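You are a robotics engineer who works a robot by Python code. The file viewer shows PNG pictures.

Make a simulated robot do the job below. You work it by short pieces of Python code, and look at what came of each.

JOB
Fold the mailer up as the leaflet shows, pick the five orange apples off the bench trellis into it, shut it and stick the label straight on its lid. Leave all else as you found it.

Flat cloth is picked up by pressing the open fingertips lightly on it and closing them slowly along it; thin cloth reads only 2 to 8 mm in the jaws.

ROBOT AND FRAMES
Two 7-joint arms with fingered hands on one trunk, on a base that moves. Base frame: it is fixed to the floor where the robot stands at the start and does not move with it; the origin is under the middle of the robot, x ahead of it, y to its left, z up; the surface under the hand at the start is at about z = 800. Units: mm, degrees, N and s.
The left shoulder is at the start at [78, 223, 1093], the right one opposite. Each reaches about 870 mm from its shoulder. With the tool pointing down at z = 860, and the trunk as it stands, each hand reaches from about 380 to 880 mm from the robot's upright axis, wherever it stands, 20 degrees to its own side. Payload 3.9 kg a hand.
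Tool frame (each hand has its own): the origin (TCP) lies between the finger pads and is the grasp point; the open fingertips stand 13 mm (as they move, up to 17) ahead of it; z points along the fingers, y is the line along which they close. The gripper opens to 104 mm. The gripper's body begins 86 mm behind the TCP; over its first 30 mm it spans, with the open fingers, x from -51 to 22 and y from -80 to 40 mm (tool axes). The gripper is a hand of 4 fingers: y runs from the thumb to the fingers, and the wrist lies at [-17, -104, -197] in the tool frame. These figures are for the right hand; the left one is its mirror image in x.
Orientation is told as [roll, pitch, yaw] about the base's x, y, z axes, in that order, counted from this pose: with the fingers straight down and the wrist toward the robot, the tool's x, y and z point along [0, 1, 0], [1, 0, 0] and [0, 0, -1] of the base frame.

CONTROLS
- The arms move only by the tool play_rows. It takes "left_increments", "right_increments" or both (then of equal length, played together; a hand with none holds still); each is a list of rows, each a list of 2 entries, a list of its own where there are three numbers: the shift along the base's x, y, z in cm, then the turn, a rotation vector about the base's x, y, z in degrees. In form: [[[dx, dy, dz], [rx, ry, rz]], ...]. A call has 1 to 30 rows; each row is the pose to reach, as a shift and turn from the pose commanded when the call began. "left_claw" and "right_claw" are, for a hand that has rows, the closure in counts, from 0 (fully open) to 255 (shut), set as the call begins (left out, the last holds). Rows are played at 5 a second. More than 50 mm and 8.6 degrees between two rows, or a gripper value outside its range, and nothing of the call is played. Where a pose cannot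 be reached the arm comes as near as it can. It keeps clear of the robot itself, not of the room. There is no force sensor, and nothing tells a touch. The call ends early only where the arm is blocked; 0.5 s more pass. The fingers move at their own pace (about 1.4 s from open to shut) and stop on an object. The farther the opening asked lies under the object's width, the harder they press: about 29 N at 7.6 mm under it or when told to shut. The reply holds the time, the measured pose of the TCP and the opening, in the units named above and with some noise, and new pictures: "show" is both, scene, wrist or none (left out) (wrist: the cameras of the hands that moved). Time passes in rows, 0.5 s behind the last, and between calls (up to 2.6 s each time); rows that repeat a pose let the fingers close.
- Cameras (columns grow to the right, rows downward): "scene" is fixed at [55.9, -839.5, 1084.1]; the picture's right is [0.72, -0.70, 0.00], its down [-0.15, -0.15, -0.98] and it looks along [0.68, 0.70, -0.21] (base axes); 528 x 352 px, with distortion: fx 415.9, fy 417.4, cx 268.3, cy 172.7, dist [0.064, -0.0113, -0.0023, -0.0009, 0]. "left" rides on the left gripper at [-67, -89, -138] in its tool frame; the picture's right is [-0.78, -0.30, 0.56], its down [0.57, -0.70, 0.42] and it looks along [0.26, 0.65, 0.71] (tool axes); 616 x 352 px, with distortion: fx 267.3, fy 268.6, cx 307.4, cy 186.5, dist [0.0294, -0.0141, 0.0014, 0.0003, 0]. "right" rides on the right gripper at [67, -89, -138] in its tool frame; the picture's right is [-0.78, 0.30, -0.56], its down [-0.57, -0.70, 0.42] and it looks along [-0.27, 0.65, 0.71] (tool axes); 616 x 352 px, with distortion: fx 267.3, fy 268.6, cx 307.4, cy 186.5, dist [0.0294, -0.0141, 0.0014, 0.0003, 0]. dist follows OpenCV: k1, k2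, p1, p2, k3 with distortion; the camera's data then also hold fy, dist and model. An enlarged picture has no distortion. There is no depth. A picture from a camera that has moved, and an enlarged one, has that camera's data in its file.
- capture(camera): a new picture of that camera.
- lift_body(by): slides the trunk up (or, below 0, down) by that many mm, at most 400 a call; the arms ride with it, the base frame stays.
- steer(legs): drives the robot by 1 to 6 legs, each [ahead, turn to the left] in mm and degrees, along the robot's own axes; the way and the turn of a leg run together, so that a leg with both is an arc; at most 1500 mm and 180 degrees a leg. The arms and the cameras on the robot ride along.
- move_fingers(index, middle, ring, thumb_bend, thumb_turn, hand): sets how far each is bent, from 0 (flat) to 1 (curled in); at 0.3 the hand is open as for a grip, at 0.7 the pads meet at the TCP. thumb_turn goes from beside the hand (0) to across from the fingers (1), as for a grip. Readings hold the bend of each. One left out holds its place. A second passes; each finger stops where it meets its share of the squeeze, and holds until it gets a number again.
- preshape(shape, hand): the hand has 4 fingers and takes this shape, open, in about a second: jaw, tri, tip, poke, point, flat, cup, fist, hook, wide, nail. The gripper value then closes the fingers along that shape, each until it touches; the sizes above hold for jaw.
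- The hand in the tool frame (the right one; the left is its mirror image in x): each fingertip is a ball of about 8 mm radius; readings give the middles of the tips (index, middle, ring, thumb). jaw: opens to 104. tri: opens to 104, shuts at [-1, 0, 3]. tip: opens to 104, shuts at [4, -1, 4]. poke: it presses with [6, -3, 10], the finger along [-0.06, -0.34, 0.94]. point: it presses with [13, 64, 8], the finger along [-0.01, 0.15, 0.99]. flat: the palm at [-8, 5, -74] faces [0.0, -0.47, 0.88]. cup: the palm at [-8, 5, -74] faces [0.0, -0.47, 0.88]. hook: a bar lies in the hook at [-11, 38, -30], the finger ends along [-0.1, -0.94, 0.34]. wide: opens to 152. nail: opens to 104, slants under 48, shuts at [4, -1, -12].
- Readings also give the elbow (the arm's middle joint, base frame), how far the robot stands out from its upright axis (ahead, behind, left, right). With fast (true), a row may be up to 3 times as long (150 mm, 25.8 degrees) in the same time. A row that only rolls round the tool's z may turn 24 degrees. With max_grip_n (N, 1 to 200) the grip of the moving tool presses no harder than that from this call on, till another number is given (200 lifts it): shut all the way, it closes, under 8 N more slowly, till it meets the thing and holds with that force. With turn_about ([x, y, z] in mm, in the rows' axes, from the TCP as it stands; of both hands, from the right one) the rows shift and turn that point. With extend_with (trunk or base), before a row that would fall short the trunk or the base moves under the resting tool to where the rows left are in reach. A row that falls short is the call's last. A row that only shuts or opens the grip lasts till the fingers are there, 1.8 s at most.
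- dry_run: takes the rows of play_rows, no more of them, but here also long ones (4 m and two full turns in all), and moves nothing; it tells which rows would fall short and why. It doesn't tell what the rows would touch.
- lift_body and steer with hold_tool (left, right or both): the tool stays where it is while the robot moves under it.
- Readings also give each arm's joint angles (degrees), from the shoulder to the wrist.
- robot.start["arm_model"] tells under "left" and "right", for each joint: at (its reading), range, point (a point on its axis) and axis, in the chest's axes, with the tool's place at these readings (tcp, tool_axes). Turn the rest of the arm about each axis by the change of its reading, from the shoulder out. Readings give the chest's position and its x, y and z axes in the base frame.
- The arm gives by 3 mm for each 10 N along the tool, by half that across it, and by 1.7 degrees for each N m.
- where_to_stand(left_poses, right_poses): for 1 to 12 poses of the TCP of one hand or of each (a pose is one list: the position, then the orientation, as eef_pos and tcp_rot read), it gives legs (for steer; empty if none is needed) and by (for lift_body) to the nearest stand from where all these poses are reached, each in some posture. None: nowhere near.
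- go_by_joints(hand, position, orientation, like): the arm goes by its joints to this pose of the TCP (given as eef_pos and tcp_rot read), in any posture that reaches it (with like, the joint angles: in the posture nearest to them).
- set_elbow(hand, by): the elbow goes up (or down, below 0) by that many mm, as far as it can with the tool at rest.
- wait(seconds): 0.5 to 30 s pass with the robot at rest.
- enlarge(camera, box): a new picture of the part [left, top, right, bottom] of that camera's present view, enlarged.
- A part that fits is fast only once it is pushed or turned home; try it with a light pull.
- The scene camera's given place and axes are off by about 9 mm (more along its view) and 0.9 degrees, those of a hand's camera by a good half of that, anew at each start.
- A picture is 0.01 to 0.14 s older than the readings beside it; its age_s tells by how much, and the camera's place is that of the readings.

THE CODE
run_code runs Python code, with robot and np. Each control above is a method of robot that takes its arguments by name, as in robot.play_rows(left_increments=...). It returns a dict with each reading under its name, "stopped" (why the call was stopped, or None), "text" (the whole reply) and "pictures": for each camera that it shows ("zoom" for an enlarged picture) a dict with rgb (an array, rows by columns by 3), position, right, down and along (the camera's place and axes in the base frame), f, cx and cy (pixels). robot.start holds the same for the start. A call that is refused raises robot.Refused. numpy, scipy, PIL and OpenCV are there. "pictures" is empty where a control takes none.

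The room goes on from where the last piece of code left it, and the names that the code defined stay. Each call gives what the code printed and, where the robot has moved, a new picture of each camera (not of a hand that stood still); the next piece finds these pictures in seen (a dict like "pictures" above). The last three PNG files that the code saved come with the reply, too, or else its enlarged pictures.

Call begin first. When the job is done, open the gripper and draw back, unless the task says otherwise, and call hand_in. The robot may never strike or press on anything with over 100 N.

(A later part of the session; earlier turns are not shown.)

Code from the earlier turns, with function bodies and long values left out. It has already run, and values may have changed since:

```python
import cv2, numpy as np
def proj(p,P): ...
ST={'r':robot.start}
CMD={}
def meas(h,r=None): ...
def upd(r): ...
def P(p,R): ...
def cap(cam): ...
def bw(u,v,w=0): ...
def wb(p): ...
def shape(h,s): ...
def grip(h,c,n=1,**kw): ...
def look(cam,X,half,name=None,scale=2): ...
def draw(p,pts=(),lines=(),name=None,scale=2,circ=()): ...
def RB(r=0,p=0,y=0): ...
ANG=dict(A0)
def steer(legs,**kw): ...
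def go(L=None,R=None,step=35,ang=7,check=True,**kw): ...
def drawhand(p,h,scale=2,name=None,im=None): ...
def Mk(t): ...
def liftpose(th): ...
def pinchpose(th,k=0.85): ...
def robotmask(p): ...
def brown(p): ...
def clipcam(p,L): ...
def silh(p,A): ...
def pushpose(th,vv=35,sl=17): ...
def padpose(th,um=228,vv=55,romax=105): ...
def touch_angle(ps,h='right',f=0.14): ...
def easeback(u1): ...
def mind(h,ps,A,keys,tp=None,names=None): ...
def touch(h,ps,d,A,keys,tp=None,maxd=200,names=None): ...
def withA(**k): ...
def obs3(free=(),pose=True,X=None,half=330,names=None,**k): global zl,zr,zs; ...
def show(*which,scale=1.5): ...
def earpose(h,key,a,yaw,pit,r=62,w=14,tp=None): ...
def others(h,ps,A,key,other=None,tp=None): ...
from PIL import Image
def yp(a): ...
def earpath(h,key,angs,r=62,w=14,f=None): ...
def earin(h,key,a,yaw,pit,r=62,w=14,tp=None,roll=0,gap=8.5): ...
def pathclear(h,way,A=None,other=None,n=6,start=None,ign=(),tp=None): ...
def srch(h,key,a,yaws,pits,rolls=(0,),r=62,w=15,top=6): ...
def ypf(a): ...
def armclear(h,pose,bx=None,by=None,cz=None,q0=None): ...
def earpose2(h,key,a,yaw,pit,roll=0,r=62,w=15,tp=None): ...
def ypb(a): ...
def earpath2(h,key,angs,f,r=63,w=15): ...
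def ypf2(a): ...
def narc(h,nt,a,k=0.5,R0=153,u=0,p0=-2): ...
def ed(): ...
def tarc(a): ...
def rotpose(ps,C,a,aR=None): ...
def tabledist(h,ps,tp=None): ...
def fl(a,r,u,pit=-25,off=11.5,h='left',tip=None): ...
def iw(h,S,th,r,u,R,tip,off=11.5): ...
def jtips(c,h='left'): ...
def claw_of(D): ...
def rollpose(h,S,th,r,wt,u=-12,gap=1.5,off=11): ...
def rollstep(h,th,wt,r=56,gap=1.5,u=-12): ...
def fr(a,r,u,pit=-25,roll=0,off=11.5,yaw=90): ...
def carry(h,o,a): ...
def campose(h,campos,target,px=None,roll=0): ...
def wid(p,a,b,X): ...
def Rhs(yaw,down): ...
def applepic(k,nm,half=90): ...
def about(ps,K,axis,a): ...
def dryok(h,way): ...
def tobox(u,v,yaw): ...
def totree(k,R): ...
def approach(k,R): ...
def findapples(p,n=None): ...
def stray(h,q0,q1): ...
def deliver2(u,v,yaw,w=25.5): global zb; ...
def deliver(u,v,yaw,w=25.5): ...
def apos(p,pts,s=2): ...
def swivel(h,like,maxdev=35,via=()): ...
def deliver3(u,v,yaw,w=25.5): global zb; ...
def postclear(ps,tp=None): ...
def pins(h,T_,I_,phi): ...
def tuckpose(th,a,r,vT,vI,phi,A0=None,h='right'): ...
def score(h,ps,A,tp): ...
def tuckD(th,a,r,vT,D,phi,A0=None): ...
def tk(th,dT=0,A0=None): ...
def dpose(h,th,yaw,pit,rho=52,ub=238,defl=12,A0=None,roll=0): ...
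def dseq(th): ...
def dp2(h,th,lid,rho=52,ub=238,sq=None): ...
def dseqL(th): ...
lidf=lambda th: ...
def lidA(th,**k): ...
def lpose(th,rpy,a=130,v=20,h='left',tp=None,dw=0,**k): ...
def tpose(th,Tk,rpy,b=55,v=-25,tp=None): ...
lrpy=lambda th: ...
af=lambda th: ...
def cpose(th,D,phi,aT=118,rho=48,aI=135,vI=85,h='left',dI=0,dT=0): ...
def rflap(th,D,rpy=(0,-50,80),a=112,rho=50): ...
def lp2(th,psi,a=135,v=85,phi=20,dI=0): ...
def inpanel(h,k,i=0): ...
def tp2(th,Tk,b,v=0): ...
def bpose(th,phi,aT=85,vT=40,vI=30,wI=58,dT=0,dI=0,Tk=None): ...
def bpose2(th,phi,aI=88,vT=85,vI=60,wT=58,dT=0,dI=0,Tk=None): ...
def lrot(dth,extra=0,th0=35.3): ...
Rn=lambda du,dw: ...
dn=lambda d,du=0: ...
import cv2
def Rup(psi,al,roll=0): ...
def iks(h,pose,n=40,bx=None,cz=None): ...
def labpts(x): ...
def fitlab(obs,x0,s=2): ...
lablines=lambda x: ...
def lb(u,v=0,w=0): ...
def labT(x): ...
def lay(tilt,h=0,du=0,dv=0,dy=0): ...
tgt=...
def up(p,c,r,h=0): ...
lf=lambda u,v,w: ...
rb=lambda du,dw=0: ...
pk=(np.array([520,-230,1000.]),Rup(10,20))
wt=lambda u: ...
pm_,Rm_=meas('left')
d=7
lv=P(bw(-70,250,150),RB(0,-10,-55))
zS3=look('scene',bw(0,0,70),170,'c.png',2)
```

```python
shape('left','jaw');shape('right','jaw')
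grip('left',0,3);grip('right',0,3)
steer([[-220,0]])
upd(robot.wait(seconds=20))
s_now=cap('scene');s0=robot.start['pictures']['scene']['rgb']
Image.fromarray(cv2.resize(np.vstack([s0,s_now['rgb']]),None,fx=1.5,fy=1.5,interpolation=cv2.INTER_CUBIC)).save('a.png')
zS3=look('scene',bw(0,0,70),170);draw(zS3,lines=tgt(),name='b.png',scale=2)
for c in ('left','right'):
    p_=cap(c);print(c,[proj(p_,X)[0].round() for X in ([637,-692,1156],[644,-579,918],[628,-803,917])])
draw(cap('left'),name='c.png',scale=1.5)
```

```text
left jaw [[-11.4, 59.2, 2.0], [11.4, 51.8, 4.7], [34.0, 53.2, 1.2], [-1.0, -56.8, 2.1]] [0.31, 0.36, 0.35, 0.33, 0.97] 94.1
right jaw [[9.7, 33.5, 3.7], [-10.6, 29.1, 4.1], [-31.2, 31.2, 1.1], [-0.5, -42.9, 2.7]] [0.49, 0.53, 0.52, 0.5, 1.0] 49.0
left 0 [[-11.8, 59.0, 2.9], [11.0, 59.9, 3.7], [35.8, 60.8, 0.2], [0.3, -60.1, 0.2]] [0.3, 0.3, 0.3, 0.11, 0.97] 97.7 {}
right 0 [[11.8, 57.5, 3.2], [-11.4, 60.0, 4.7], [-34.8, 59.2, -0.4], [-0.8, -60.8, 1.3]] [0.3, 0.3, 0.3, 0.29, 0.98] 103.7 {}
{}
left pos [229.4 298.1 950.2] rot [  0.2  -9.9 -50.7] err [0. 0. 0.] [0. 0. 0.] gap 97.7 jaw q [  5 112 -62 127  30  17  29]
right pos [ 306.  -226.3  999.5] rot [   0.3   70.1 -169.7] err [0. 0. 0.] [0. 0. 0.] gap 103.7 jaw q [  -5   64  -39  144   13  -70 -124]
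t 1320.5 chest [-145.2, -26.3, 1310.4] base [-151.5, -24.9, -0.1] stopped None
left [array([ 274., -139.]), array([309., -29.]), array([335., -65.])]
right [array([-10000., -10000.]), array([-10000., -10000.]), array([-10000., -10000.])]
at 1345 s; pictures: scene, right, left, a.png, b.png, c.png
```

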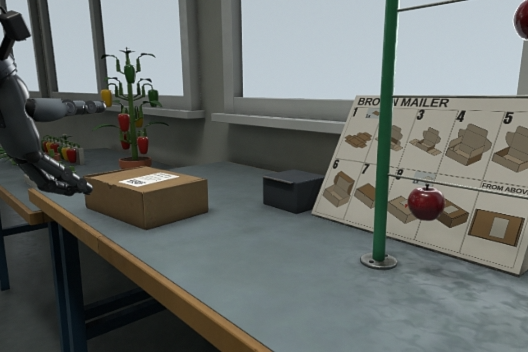

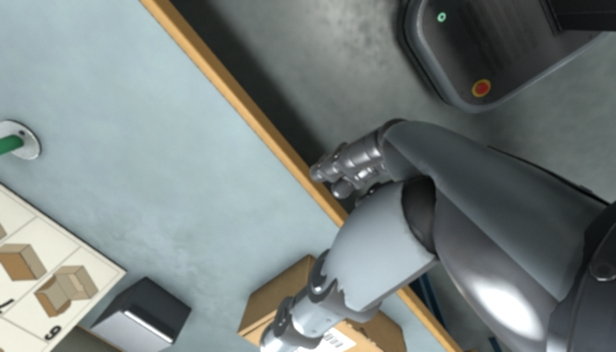

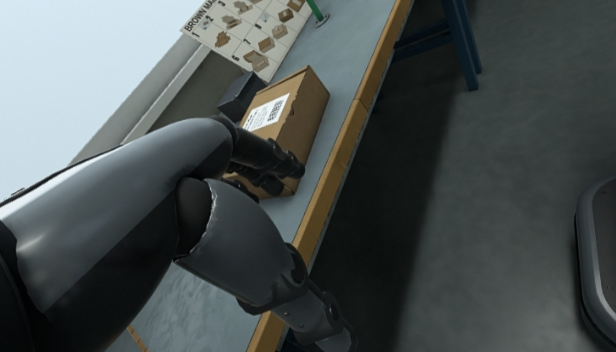

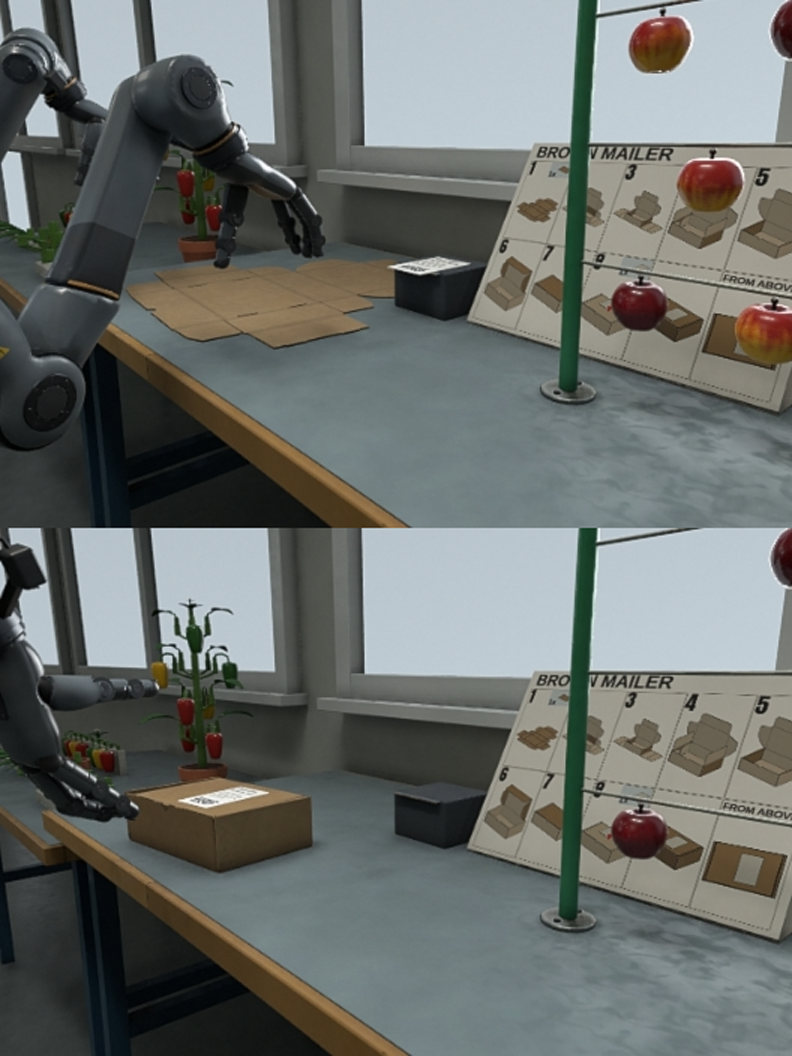

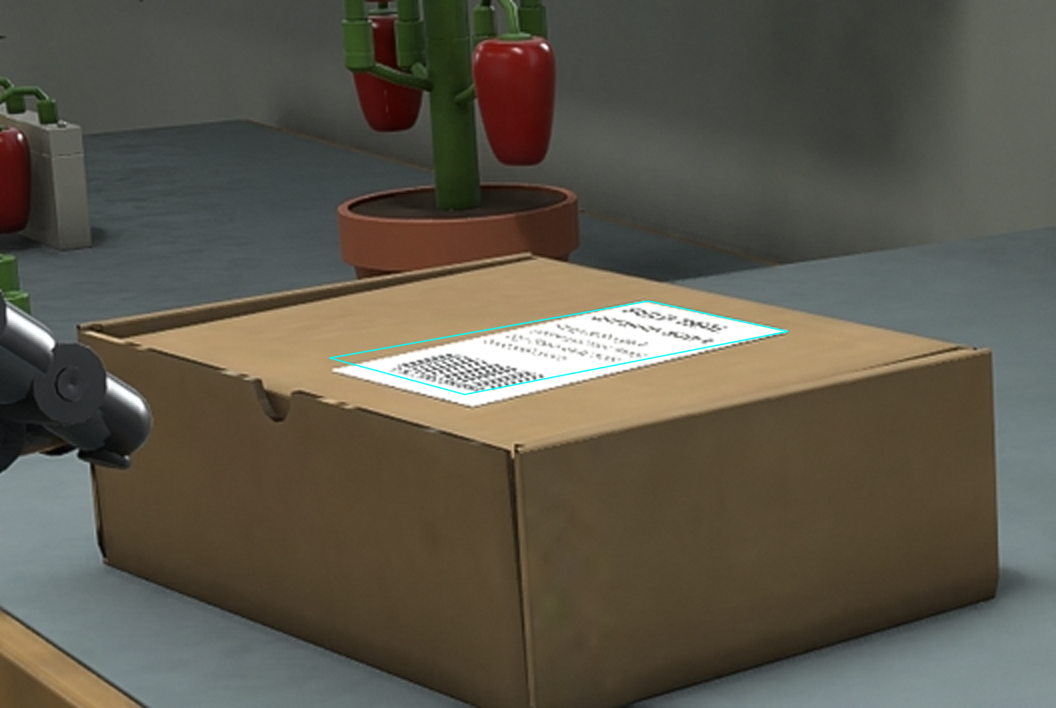

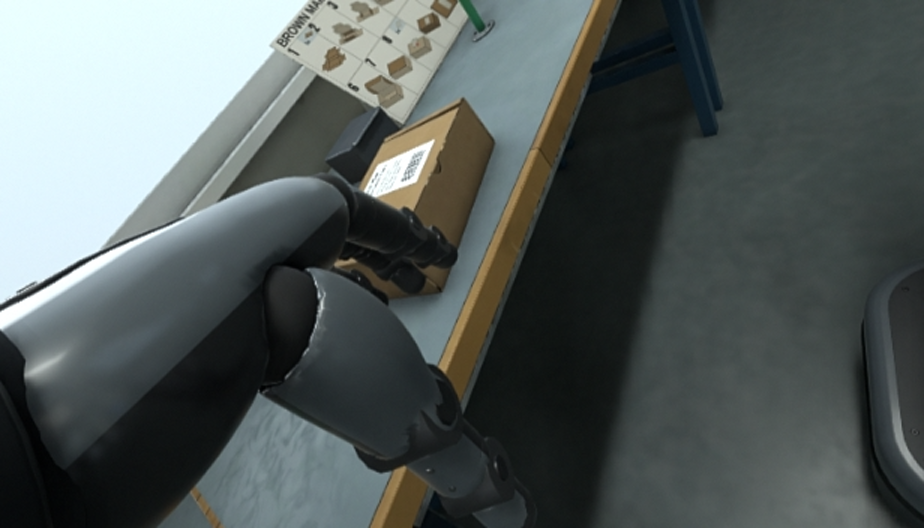

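Request:
hand_in()

```text
Handed in.
```

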